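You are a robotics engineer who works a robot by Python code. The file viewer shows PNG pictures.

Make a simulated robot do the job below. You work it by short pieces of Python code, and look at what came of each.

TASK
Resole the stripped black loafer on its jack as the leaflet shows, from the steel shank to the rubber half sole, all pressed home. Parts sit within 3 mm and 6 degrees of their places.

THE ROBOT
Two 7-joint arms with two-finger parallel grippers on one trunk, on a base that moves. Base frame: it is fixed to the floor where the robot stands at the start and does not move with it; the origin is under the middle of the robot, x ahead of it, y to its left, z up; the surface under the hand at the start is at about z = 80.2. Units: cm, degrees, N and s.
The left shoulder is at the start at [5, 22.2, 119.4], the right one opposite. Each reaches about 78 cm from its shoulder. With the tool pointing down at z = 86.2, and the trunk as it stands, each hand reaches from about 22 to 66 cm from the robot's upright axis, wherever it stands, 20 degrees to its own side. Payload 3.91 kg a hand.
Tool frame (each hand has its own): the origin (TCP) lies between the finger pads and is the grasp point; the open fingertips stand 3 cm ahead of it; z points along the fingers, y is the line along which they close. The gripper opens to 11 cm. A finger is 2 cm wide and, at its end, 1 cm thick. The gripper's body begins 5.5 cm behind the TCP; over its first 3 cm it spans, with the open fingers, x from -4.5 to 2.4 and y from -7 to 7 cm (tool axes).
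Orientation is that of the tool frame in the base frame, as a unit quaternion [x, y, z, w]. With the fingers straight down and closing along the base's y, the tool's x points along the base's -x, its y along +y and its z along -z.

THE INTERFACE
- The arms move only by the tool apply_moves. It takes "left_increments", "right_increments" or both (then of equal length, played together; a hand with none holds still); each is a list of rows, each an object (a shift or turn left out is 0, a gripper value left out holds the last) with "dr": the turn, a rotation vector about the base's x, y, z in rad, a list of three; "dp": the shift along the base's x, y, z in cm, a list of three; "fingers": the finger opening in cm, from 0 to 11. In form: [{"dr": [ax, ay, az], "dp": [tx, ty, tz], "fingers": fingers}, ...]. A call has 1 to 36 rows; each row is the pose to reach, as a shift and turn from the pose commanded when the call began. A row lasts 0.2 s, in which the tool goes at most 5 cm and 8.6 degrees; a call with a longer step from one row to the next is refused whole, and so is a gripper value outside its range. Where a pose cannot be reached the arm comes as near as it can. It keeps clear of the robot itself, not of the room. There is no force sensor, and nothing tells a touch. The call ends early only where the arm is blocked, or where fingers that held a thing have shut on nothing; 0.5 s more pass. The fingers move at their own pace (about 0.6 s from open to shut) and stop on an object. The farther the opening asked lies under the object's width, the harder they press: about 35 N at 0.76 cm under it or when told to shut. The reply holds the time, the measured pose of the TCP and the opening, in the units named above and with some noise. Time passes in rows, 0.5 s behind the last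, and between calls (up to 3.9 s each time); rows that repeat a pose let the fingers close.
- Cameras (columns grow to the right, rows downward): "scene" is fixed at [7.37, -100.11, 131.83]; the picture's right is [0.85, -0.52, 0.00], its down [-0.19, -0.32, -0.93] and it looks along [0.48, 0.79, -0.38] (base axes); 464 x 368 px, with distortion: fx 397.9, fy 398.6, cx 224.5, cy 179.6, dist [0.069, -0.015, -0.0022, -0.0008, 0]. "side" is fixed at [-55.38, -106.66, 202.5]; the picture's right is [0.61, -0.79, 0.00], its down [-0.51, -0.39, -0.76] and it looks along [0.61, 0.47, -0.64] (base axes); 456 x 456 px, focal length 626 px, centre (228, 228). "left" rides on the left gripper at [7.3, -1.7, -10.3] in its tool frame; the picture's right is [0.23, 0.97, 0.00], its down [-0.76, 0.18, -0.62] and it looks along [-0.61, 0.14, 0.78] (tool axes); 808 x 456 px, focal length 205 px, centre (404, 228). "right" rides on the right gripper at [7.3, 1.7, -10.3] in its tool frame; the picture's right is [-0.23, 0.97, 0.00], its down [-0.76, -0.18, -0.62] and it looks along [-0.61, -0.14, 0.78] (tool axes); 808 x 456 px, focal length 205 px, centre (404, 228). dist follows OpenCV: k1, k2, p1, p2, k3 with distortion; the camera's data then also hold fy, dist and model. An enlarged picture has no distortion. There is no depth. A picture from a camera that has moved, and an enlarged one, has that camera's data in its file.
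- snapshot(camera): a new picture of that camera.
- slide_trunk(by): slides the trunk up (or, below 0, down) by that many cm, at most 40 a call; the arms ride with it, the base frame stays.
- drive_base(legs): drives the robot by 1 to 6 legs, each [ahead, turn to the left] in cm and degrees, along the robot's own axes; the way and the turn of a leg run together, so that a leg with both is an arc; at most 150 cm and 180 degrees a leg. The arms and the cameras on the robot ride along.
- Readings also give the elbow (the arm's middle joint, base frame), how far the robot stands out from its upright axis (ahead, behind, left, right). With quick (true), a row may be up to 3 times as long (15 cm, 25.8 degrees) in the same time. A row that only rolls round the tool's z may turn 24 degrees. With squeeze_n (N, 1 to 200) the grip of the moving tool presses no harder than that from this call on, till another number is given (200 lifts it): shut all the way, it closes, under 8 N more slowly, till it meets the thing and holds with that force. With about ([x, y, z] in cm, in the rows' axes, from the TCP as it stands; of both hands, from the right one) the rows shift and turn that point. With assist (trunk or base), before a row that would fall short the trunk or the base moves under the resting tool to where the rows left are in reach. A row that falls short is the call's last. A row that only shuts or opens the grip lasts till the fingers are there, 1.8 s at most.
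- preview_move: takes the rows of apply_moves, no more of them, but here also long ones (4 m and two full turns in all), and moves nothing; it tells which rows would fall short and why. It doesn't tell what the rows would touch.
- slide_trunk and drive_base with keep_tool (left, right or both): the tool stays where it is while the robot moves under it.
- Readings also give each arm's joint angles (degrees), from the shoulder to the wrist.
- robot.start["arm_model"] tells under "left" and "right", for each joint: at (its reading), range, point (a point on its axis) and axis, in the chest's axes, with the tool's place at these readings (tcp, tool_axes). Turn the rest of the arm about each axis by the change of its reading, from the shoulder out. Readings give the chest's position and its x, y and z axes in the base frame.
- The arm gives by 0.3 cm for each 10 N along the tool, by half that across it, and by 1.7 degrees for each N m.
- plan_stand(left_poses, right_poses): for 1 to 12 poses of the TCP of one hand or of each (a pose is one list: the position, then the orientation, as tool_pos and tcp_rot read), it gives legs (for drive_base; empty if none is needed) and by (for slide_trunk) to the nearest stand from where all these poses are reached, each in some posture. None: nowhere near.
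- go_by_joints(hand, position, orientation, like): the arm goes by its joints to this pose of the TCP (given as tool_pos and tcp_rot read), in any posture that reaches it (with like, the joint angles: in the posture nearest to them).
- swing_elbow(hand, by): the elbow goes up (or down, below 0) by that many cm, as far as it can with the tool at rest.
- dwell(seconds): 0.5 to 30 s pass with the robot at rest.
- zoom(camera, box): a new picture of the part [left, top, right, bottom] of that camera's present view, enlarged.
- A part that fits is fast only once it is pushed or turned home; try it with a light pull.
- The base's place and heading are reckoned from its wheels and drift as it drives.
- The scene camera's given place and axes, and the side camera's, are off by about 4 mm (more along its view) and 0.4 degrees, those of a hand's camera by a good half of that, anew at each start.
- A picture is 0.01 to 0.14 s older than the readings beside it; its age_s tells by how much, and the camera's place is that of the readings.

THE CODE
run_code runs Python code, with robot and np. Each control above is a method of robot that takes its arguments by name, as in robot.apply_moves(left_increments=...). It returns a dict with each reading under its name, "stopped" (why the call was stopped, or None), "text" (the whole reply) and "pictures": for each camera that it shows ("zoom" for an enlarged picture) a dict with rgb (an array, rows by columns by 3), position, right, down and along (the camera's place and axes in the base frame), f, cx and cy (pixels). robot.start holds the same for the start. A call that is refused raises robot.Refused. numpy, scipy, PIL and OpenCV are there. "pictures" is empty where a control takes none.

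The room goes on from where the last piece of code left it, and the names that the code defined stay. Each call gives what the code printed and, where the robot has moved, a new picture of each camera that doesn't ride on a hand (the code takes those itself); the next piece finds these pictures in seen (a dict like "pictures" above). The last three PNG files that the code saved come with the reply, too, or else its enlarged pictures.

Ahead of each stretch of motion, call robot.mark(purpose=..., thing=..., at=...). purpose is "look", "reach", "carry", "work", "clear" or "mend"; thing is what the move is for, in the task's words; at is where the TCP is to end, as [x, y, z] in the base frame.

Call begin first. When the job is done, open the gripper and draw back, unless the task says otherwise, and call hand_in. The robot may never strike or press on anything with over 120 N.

Request:
begin()

```text
The code runs in /workdir/runs/start0.
clock: 0.0
left_tool_pos: [27.5, -4.61, 121.43]
left_tcp_rot: [0.0, 1.0, 0.0, -0.001]
left_width: 11.0
left_joint angles: [113.7, 4.5, -70.9, 99.7, -62.2, 104.9, -77.0]
left_elbow: [32.15, 22.45, 132.01]
right_tool_pos: [33.94, -35.99, 126.2]
right_tcp_rot: [0.001, 1.0, 0.0, 0.0]
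right_width: 10.98
right_joint angles: [-1.6, 128.6, 23.2, 98.8, 132.1, -100.5, 21.7]
right_elbow: [7.3, -45.05, 138.36]
trunk travel left (down, up): [-43.6, 4.6]
robot x, y, heading: [0.23, -0.21, 0.0]
stands out: [38.6, 29.3, 29.3, 52.2]
chest position: [0.16, -0.06, 119.48]
chest axes: [[1.0, 0.0, 0.0], [0.0, 1.0, 0.0], [0.0, 0.0, 1.0]]
at 0 s; pictures: scene, side
```

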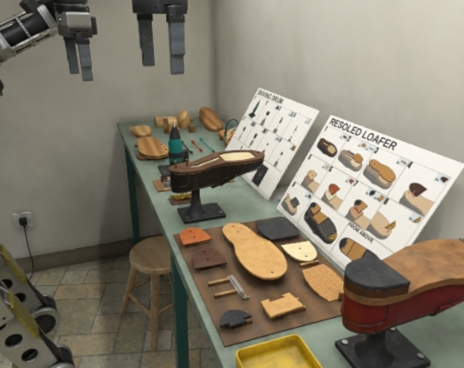

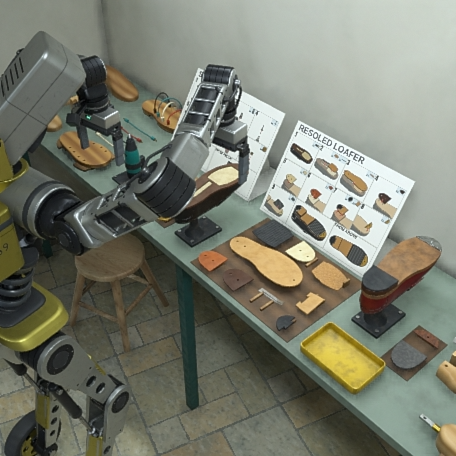

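```python
from PIL import Image
import cv2
print(robot.start.keys())
print(robot.start['arm_model'])
def sv(p,name,scale=1):
    im=Image.fromarray(p['rgb'])
    if scale!=1: im=im.resize((int(im.width*scale),int(im.height*scale)),Image.LANCZOS)
    im.save(name)
z1=robot.zoom(camera='scene',box=[275,105,464,294])['pictures']['zoom']
z2=robot.zoom(camera='side',box=[255,115,420,280])['pictures']['zoom']
z3=robot.zoom(camera='side',box=[185,190,365,370])['pictures']['zoom']
for z in (z1,z2,z3): print({k:(v if k!='rgb' else v.shape) for k,v in z.items()})
```

```text
dict_keys(['stopped', 'text', 'clock', 'left_tool_pos', 'left_tcp_rot', 'left_width', 'left_joint angles', 'left_elbow', 'right_tool_pos', 'right_tcp_rot', 'right_width', 'right_joint angles', 'right_elbow', 'trunk travel left (down, up)', 'robot x, y, heading', 'stands out', 'chest position', 'chest axes', 'pictures', 'arm_model'])
{'left': {'at': [113.74, 4.54, -70.91, 99.73, -62.15, 104.87, -77.0], 'range': [[-66.0, 170.0], [-23.0, 147.0], [-147.0, 147.0], [2.0, 144.0], [-164.0, 164.0], [-115.0, 115.0], [-172.0, 172.0]], 'point': [[5.0, 15.78, 0.0], [5.0, 22.22, 0.0], [13.15, 22.93, 3.58], [32.03, 22.7, 12.6], [31.81, 13.86, 15.87], [27.57, -4.59, 20.91], [27.57, -4.59, 15.41]], 'axis': [[0.0, -1.0, 0.0], [-0.4026, 0.0, 0.9154], [-0.9125, -0.0792, -0.4013], [0.4041, -0.3261, -0.8546], [0.2165, 0.9418, -0.257], [0.9746, -0.2241, -0.0002], [0.0003, 0.0003, 1.0]], 'slides': [False, False, False, False, False, False, False], 'tcp': [27.57, -4.59, 1.91], 'tool_axes': [[-1.0, -0.0009, 0.0003], [-0.0009, 1.0, -0.0003], [-0.0003, -0.0003, -1.0]]}, 'right': {'at': [-1.64, 128.56, 23.21, 98.84, 132.1, -100.52, 21.66], 'range': [[-66.0, 170.0], [-23.0, 147.0], [-147.0, 147.0], [2.0, 144.0], [-164.0, 164.0], [-115.0,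 115.0], [-172.0, 172.0]], 'point': [[5.0, -15.78, 0.0], [5.0, -22.22, 0.0], [5.16, -29.21, 5.56], [7.39, -45.0, 19.11], [16.13, -43.13, 22.11], [34.02, -36.02, 25.68], [34.02, -36.02, 20.18]], 'axis': [[0.0, -1.0, 0.0], [-0.9996, 0.0, 0.0287], [0.0179, -0.782, 0.6231], [-0.3734, 0.5729, 0.7297], [0.9138, 0.3629, 0.1827], [0.3691, -0.9294, -0.0003], [0.0, 0.0003, -1.0]], 'slides': [False, False, False, False, False, False, False], 'tcp': [34.02, -36.02, 6.68], 'tool_axes': [[-1.0, 0.0, 0.0], [0.0, 1.0, 0.0003], [0.0, 0.0003, -1.0]]}}
{'position': array([   7.37, -100.11,  131.83]), 'right': array([ 0.855 , -0.5187,  0.    ]), 'down': array([-0.1947, -0.3209, -0.9269]), 'along': array([ 0.4808,  0.7925, -0.3753]), 'f': 791.5, 'cx': -7.6, 'cy': 147.4, 'age_s': 0.074, 'rgb': (374, 464, 3)}
{'position': array([ -55.38, -106.66,  202.5 ]), 'right': array([ 0.6081, -0.7938,  0.    ]), 'down': array([-0.5114, -0.3917, -0.7649]), 'along': array([ 0.6072,  0.4651, -0.6442]), 'f': 1731.2, 'cx': -74.6, 'cy': 312.3, 'age_s': 0.096, 'rgb': (456, 456, 3)}
{'position': array([ -55.38, -106.66,  202.5 ]), 'right': array([ 0.6081, -0.7938,  0.    ]), 'down': array([-0.5114, -0.3917, -0.7649]), 'along': array([ 0.6072,  0.4651, -0.6442]), 'f': 1586.9, 'cx': 108.9, 'cy': 96.3, 'age_s': 0.096, 'rgb': (456, 456, 3)}
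at 0 s; pictures: 002_zoom.png, 003_zoom.png, 004_zoom.png
```

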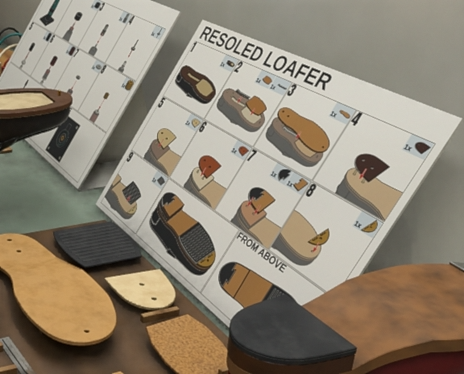

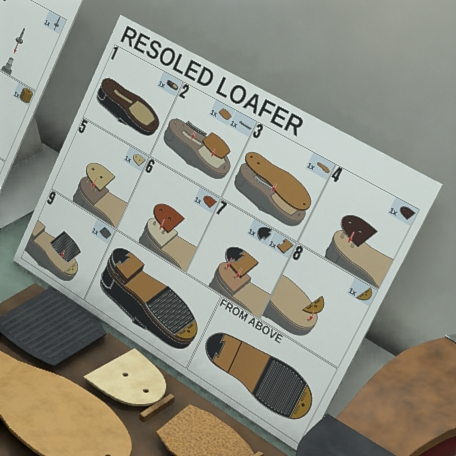

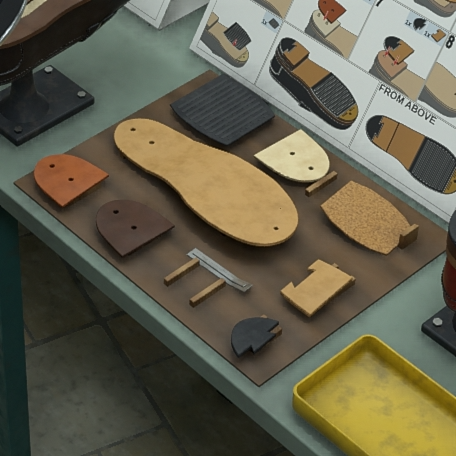

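```python
def Z(cam,box,name=None,scale=2):
    z=robot.zoom(camera=cam,box=box)['pictures']['zoom']
    if name: sv(z,name,scale)
    return z
a=Z('side',[283,128,353,198],'a.png')
b=Z('side',[335,150,415,230],'b.png')
c=Z('side',[260,165,335,240],'c.png')
```

```text
at 0 s; pictures: a.png, b.png, c.png
```

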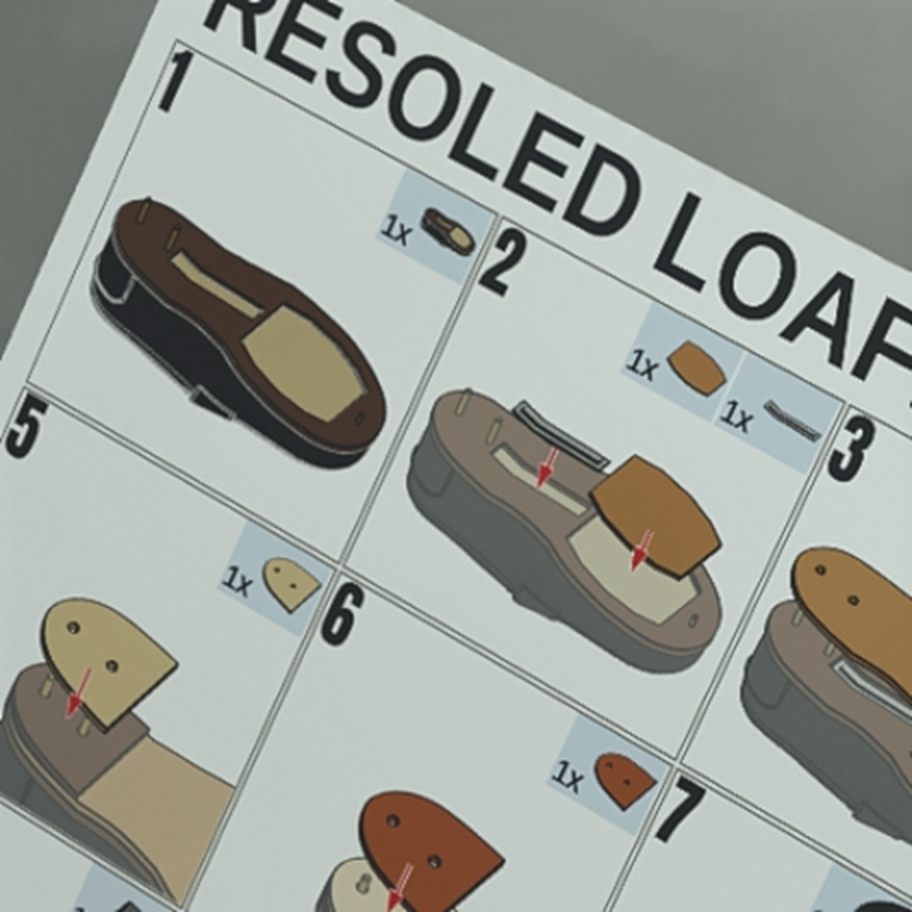

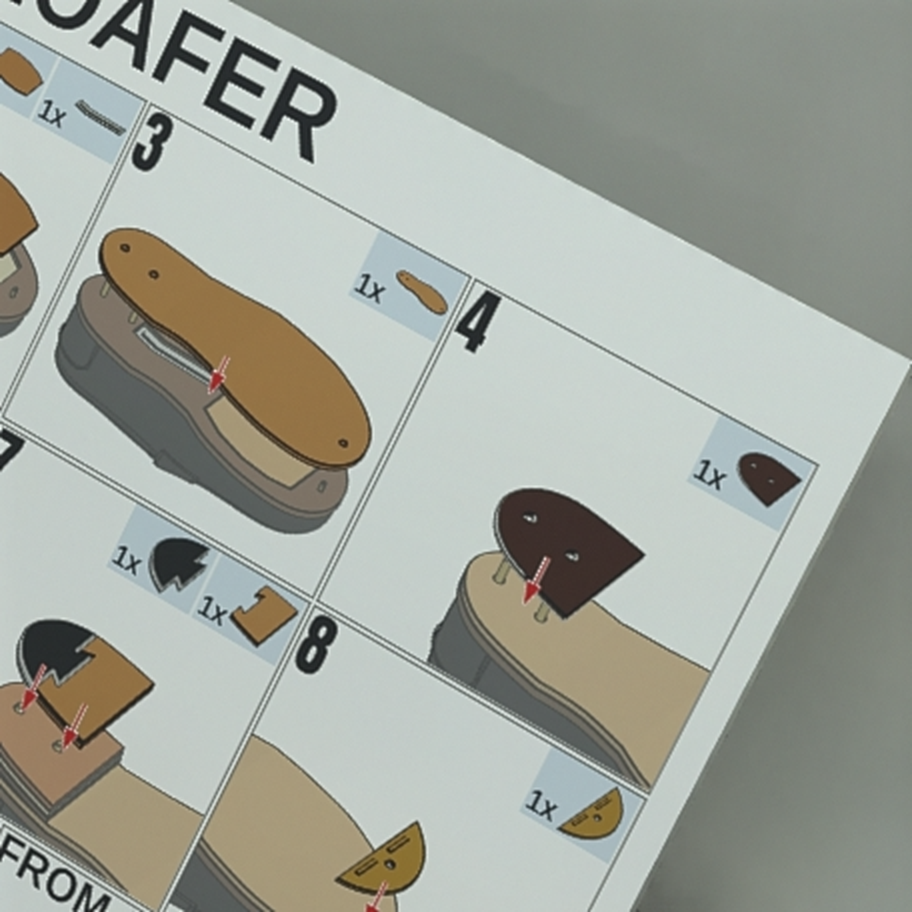

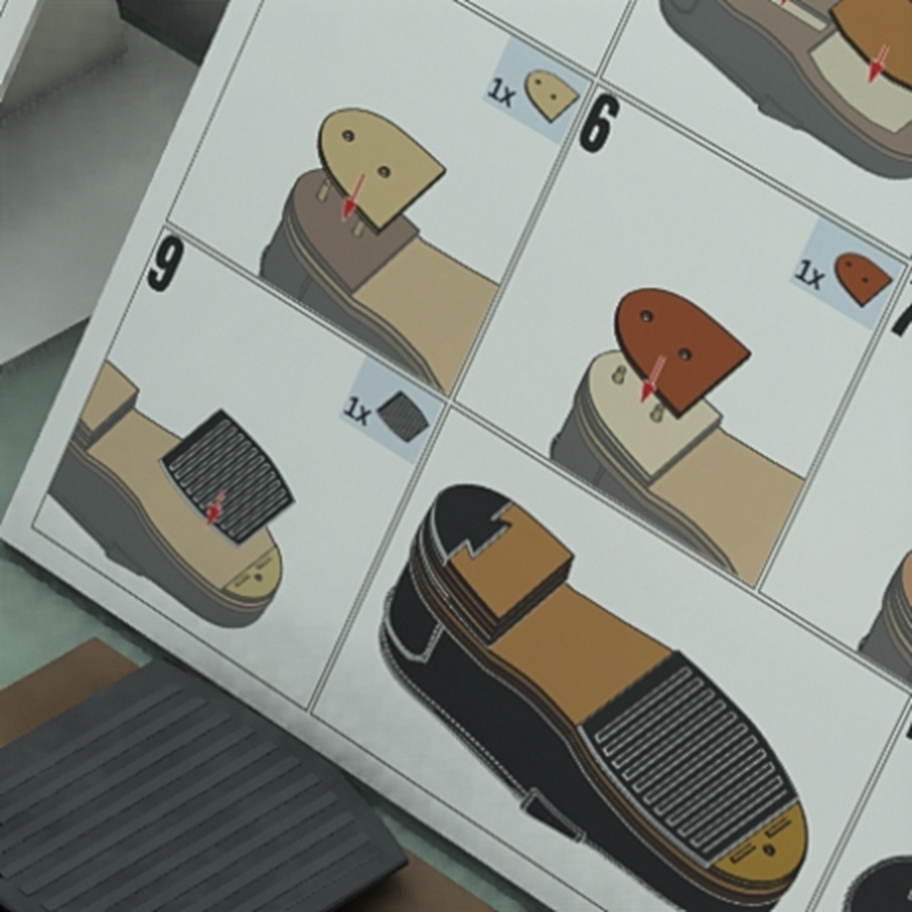

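```python
a=Z('side',[320,180,400,260],'a.png')
b=Z('side',[310,205,385,280],'b.png')
c=Z('side',[285,250,456,421],'c.png')
```

```text
at 0 s; pictures: a.png, b.png, c.png
```

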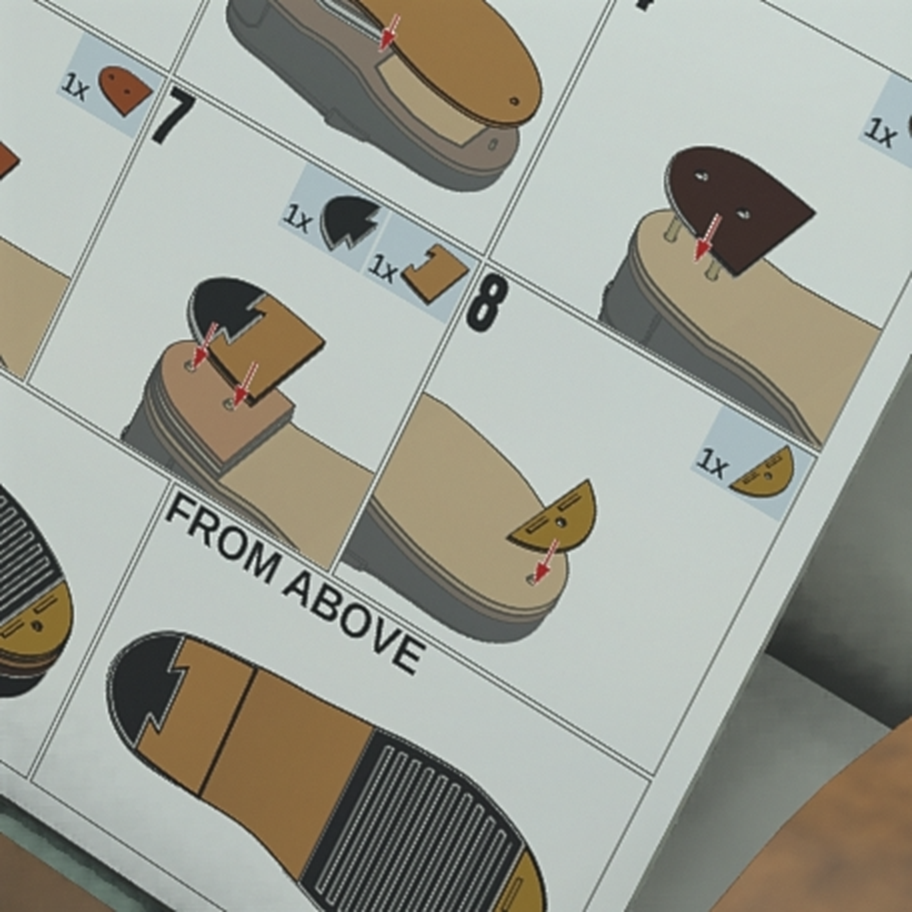

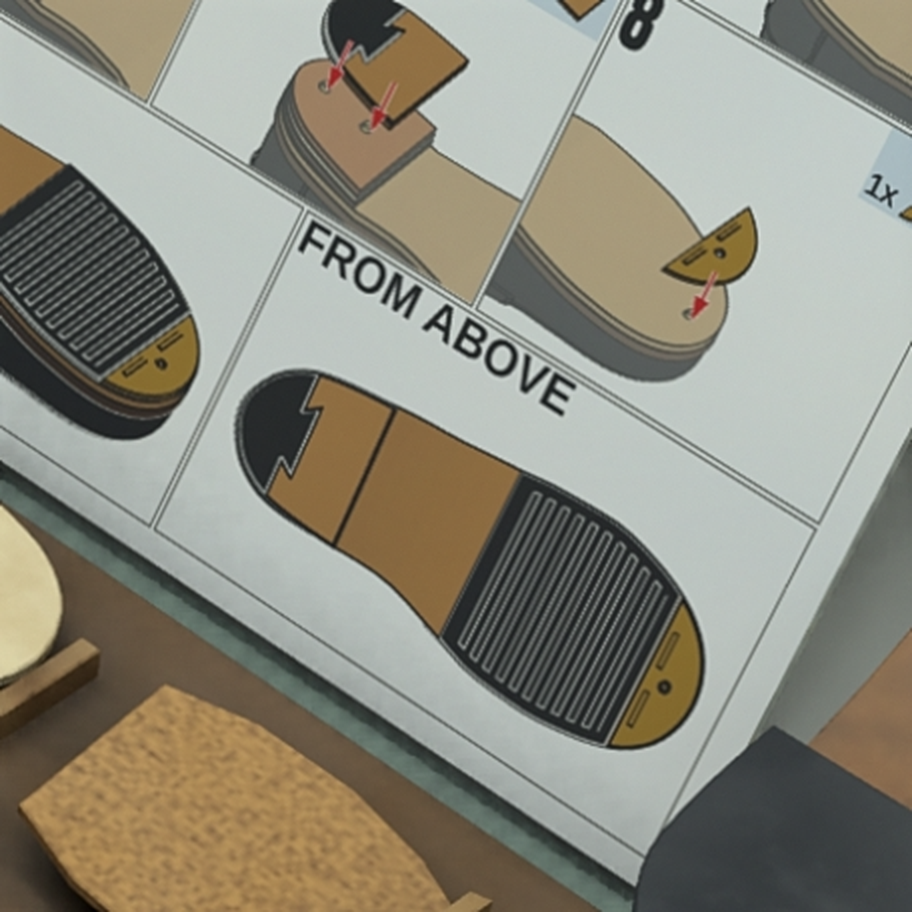

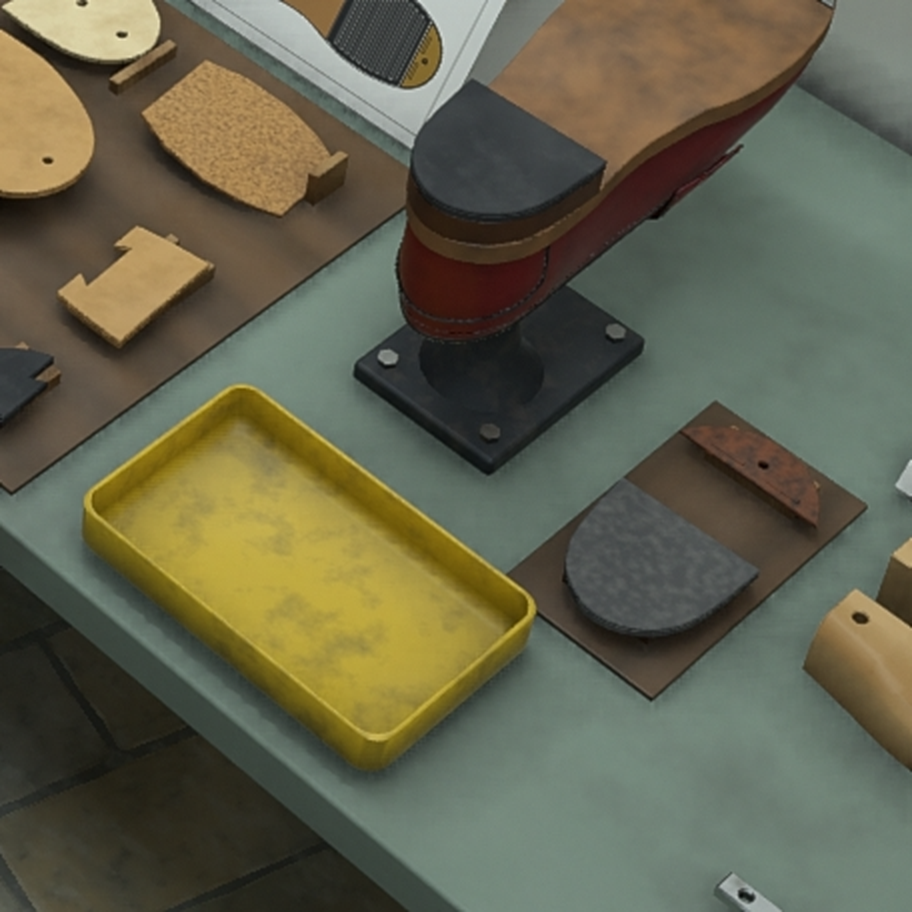

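```python
L0=robot.snapshot(camera='left')['pictures']['left']; sv(L0,'a.png',2)
R0=robot.snapshot(camera='right')['pictures']['right']; sv(R0,'b.png',2)
c=Z('scene',[160,130,370,350],'c.png')
for z in (L0,R0): print({k:(v if k!='rgb' else v.shape) for k,v in z.items()})
```

```text
{'position': array([ 20.31,  -6.28, 131.65]), 'right': array([-2.290e-01,  9.734e-01, -3.000e-04]), 'down': array([0.7619, 0.1794, 0.6223]), 'along': array([ 0.6058,  0.1422, -0.7828]), 'f': 204.7, 'cx': 404.0, 'cy': 228.0, 'age_s': 0.043, 'rgb': (456, 808, 3)}
{'position': array([ 26.63, -34.17, 136.61]), 'right': array([ 2.270e-01,  9.739e-01, -4.000e-04]), 'down': array([ 0.7626, -0.1774,  0.622 ]), 'along': array([ 0.6057, -0.1414, -0.783 ]), 'f': 204.7, 'cx': 404.0, 'cy': 228.0, 'age_s': 0.052, 'rgb': (456, 808, 3)}
at 0 s; pictures: a.png, b.png, c.png
```

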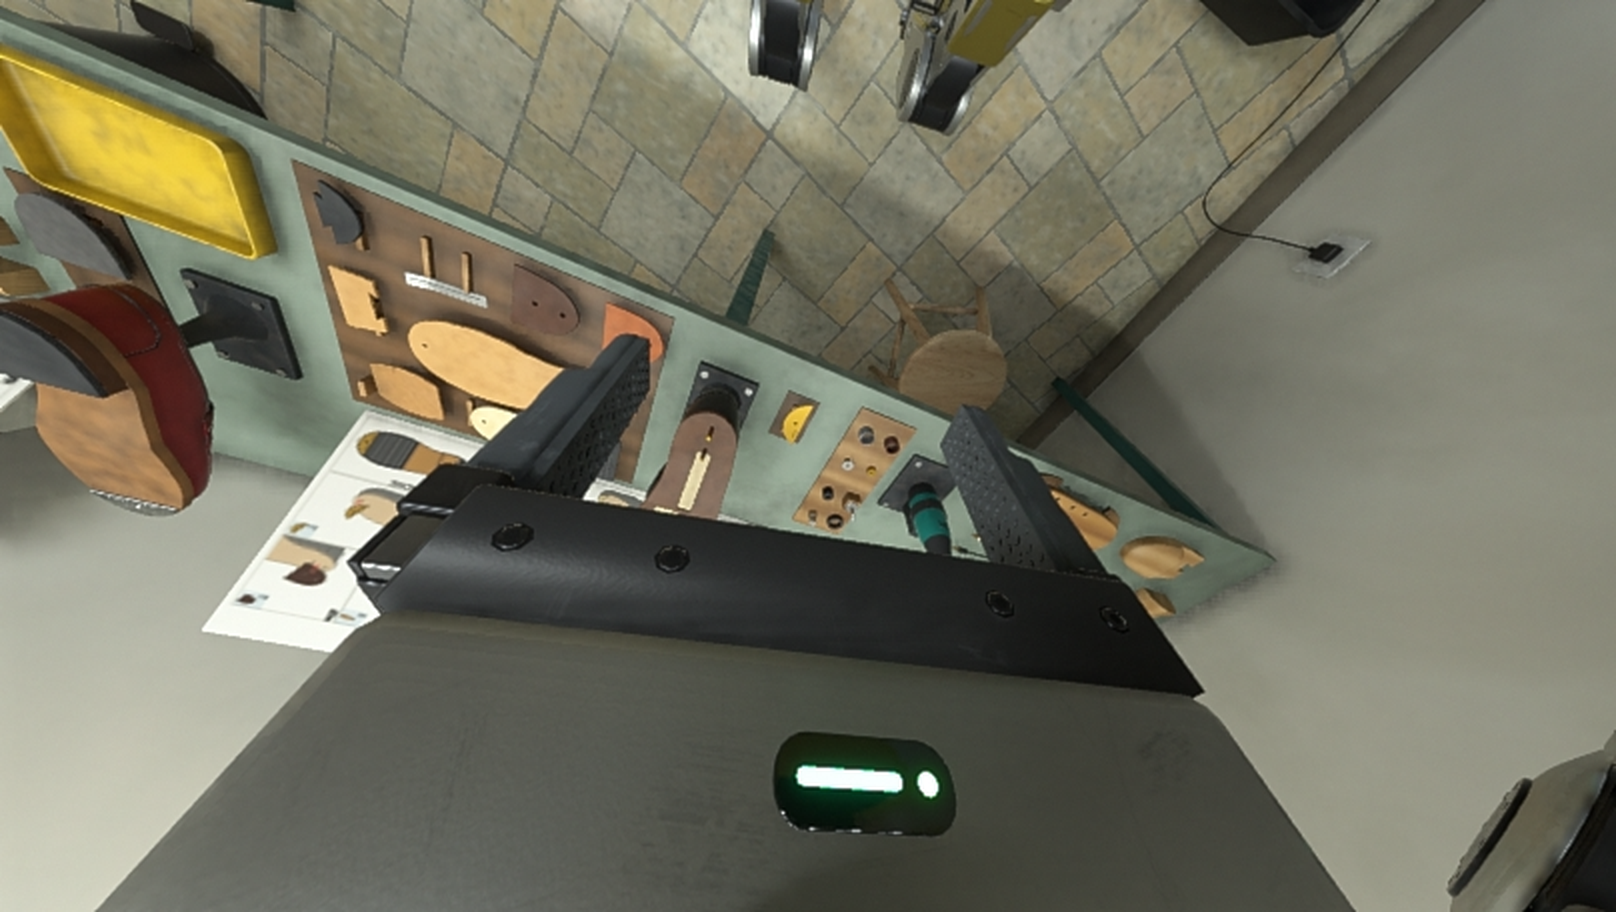

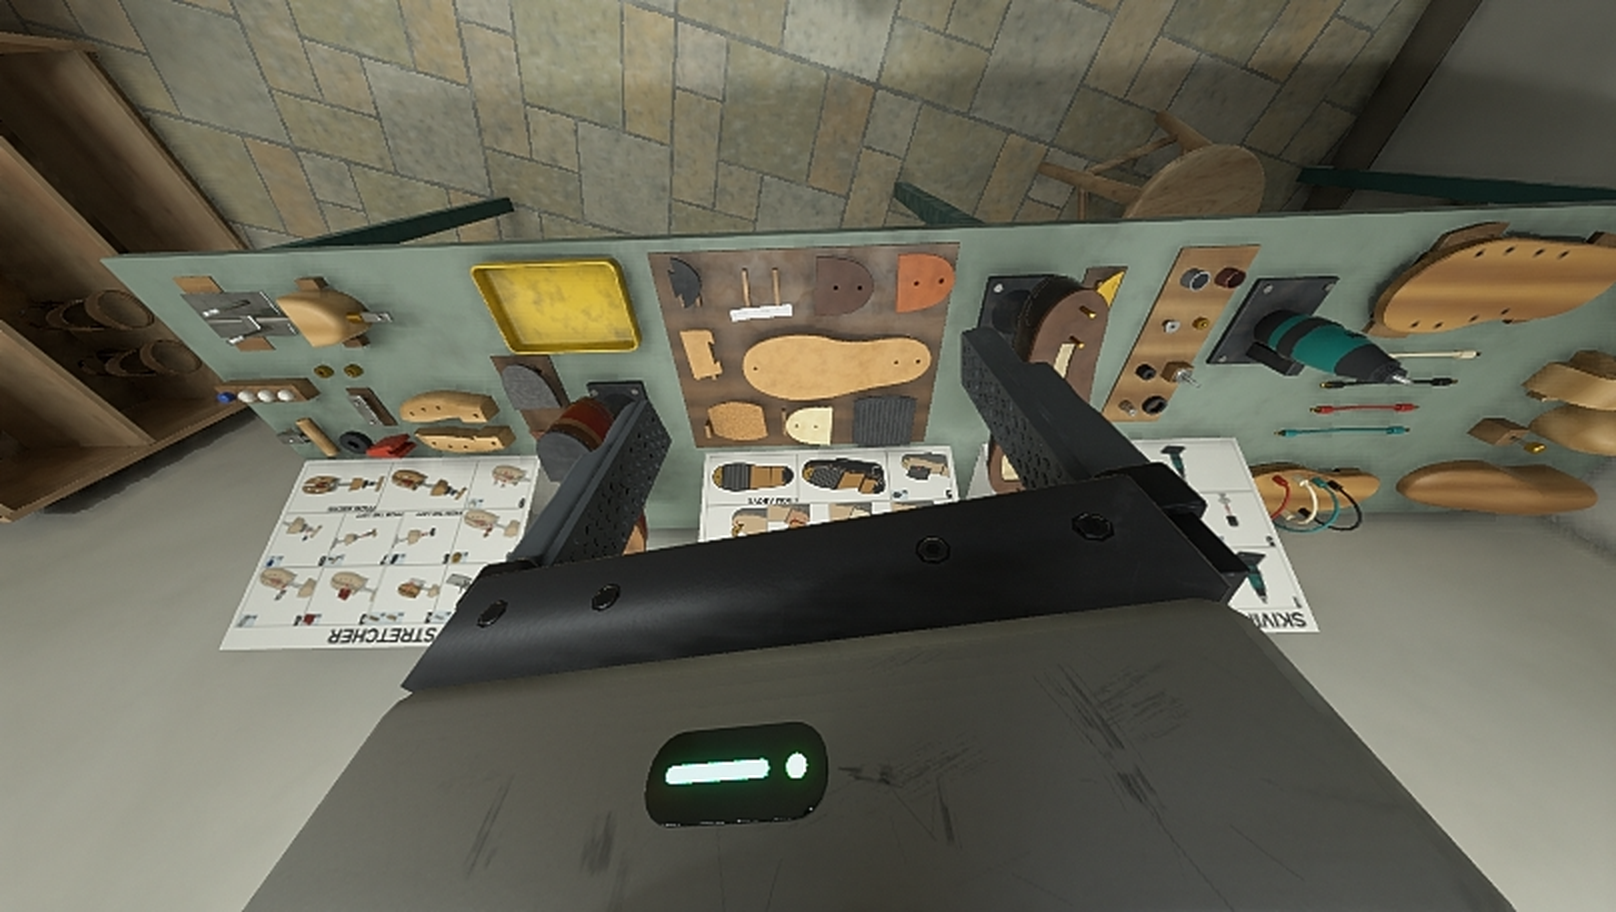

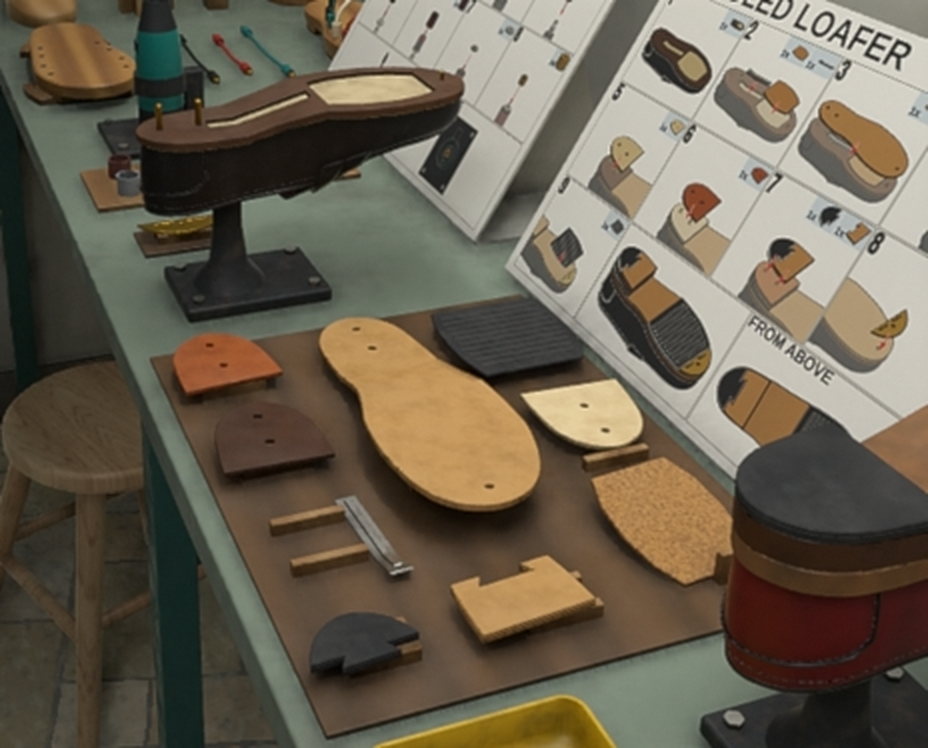

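```python
S={}
S['sh_scene']=Z('scene',[195,260,270,320],'a.png')
S['sh_side']=Z('side',[235,272,305,342],'b.png')
S['sh_right']=Z('right',[320,110,455,186],'c.png')
```

```text
at 0 s; pictures: a.png, b.png, c.png
```

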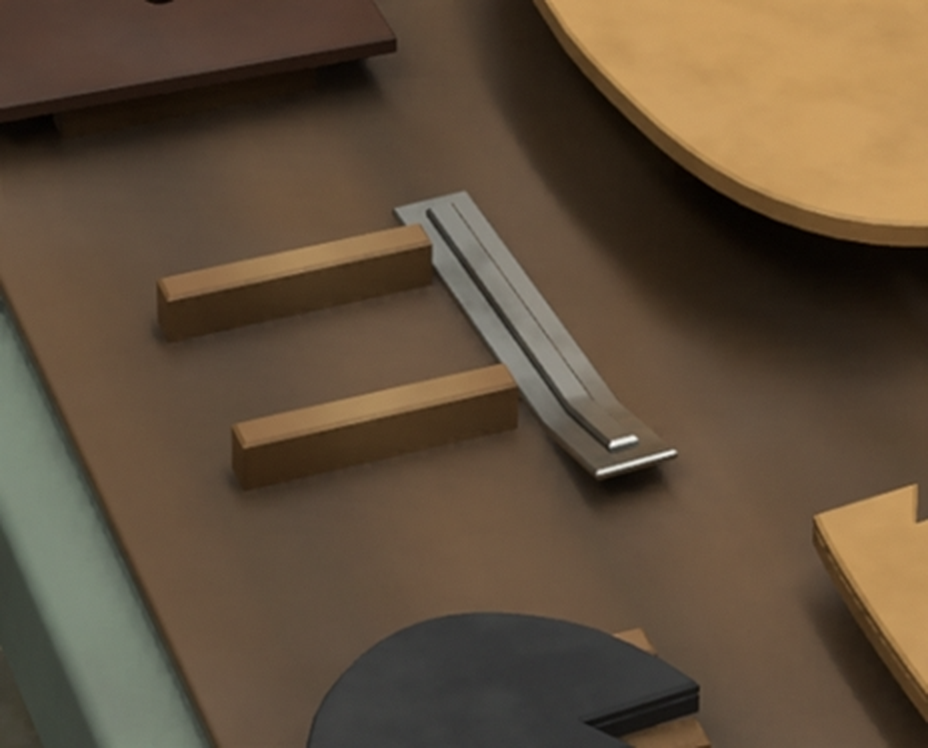

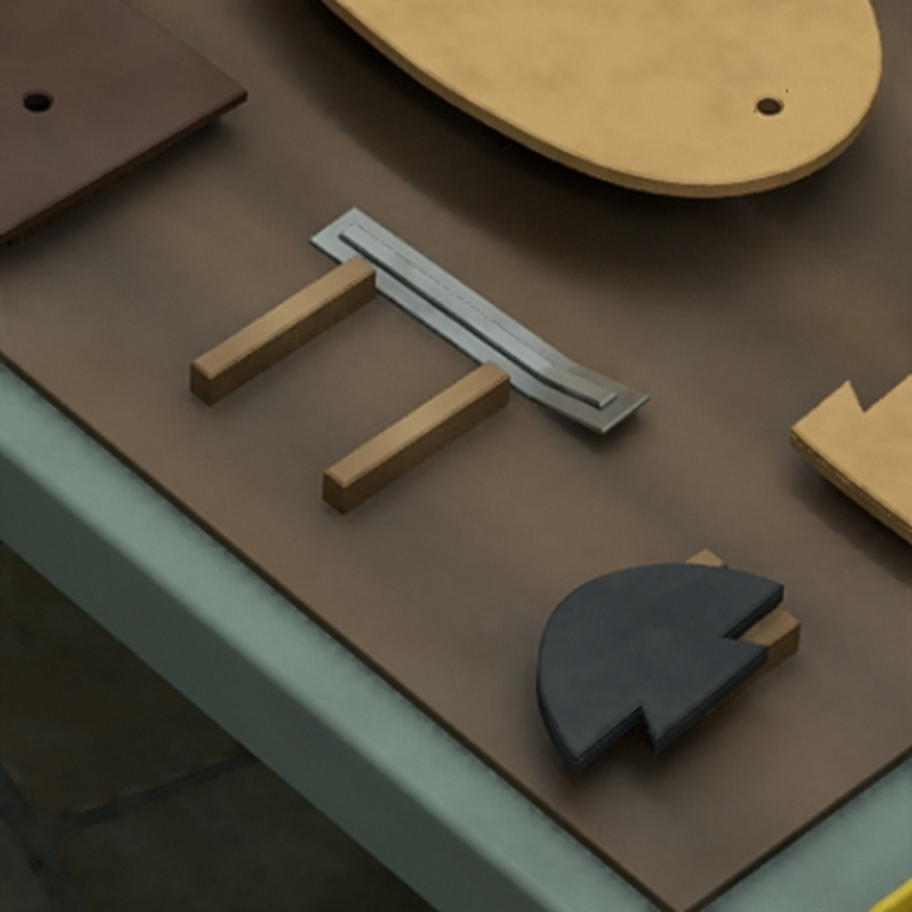

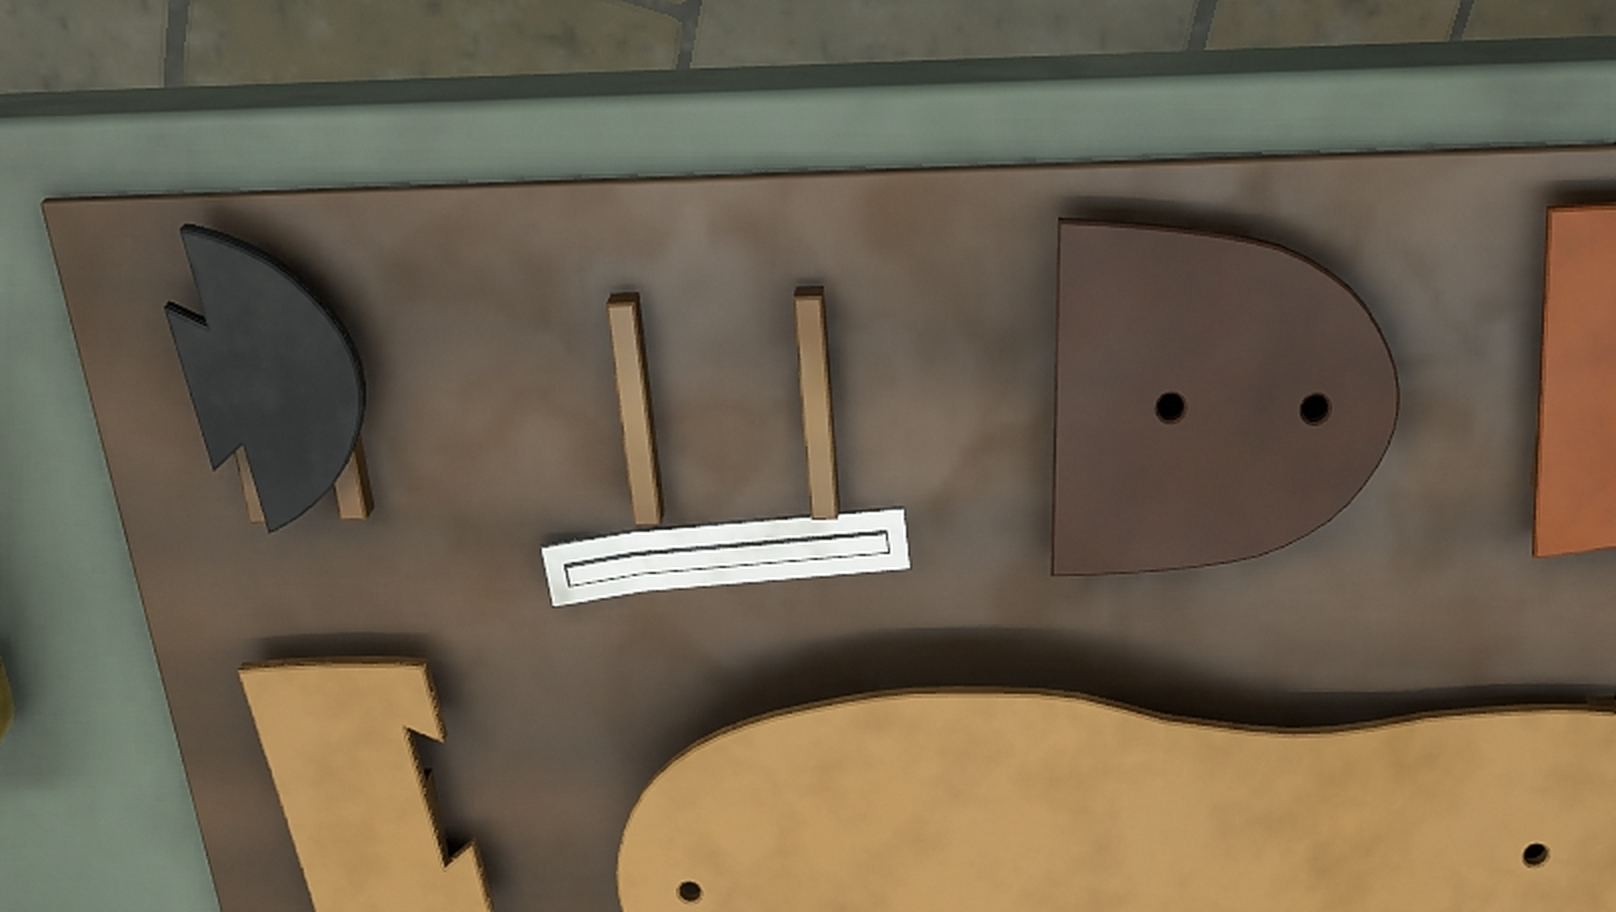

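```python
S['ck_scene']=Z('scene',[278,245,353,305],'a.png')
S['ck_side']=Z('side',[283,238,358,313],'b.png')
S['ck_right']=Z('right',[335,160,470,236],'c.png')
```

```text
at 0 s; pictures: a.png, b.png, c.png
```

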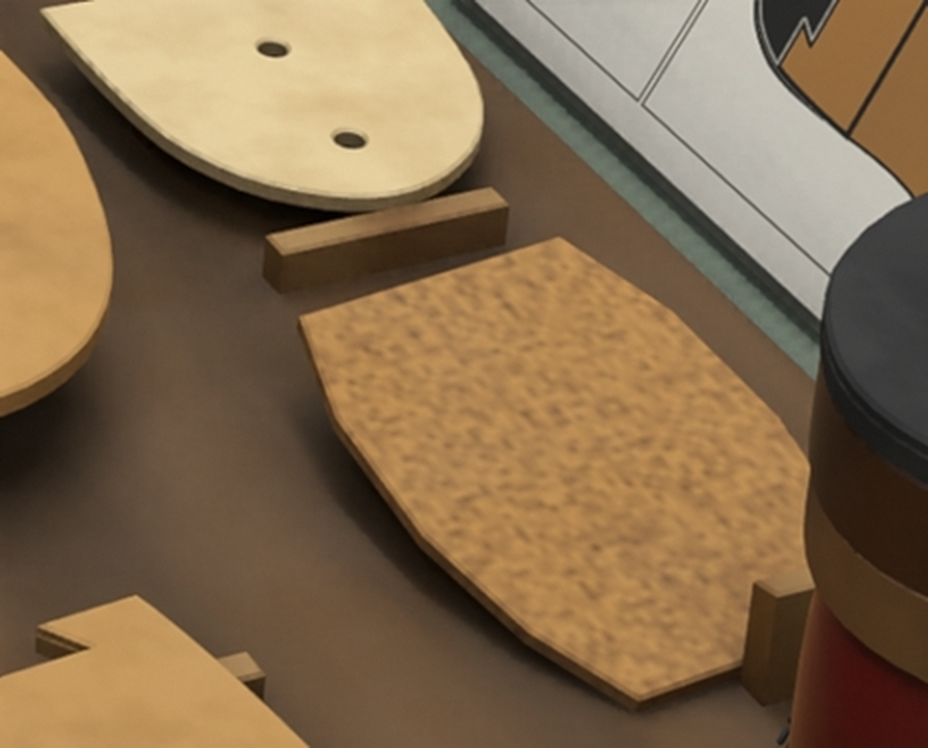

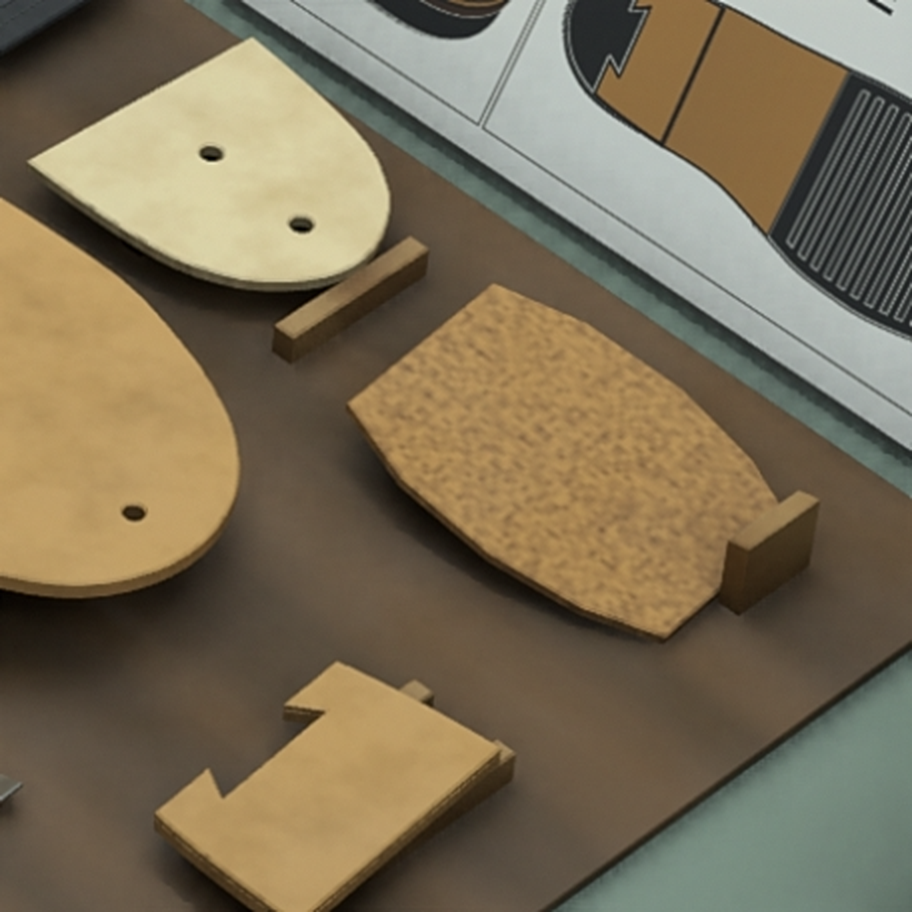

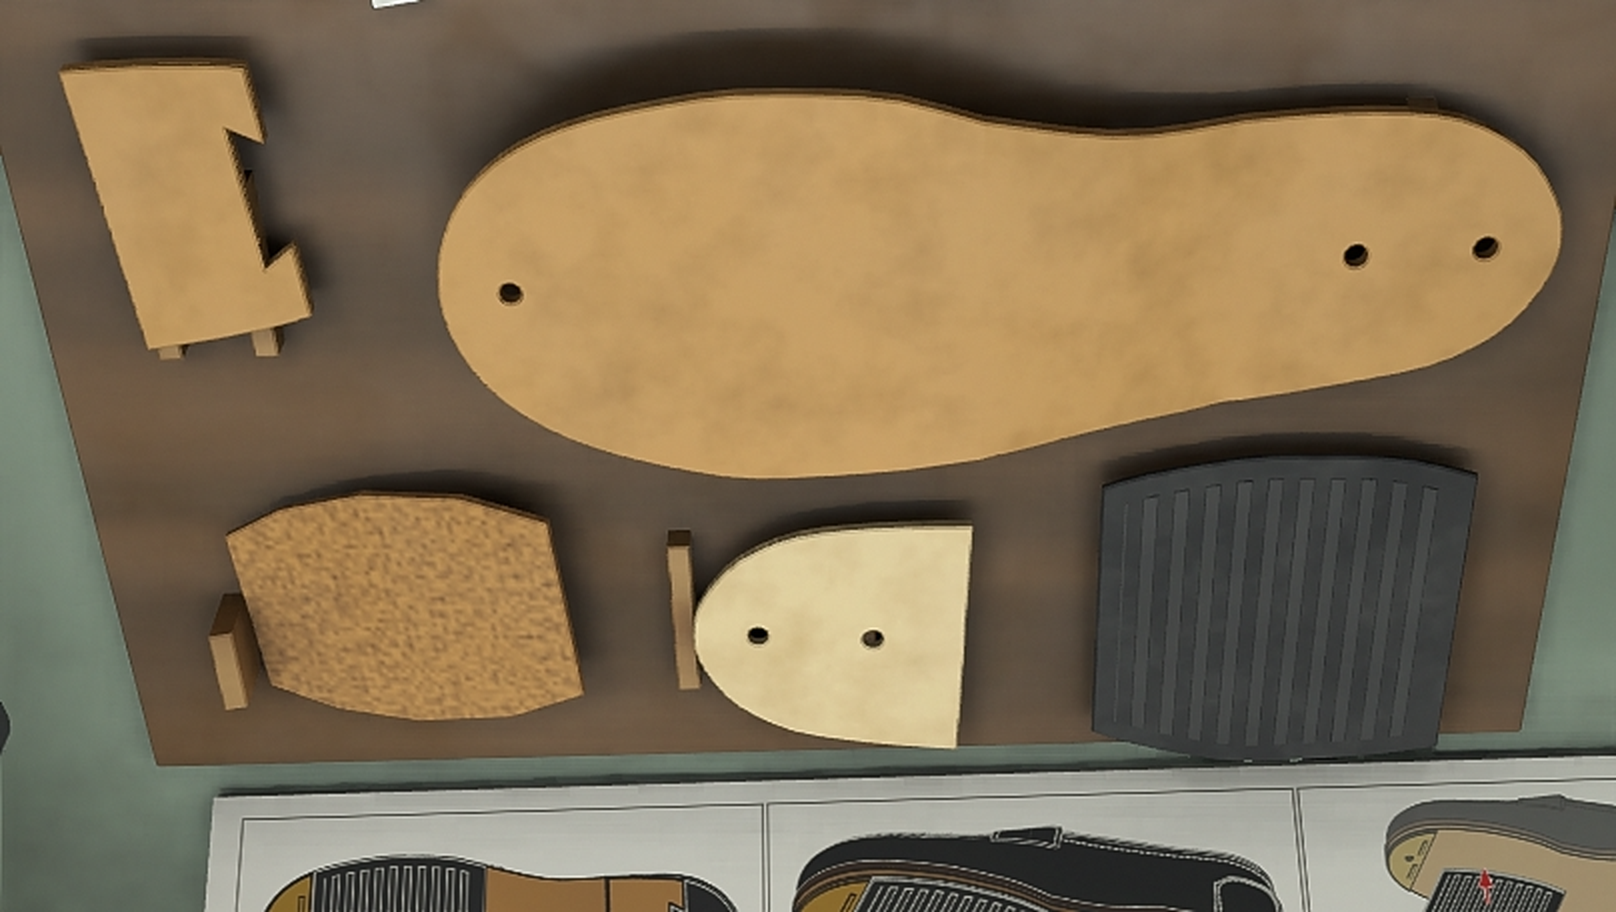

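```python
S['lo_scene']=Z('scene',[163,130,273,217],'a.png',3)
S['lo_left']=Z('left',[300,180,442,260],'b.png')
S['lo_right']=Z('right',[460,125,620,215],'c.png')
```

```text
at 0 s; pictures: a.png, b.png, c.png
```

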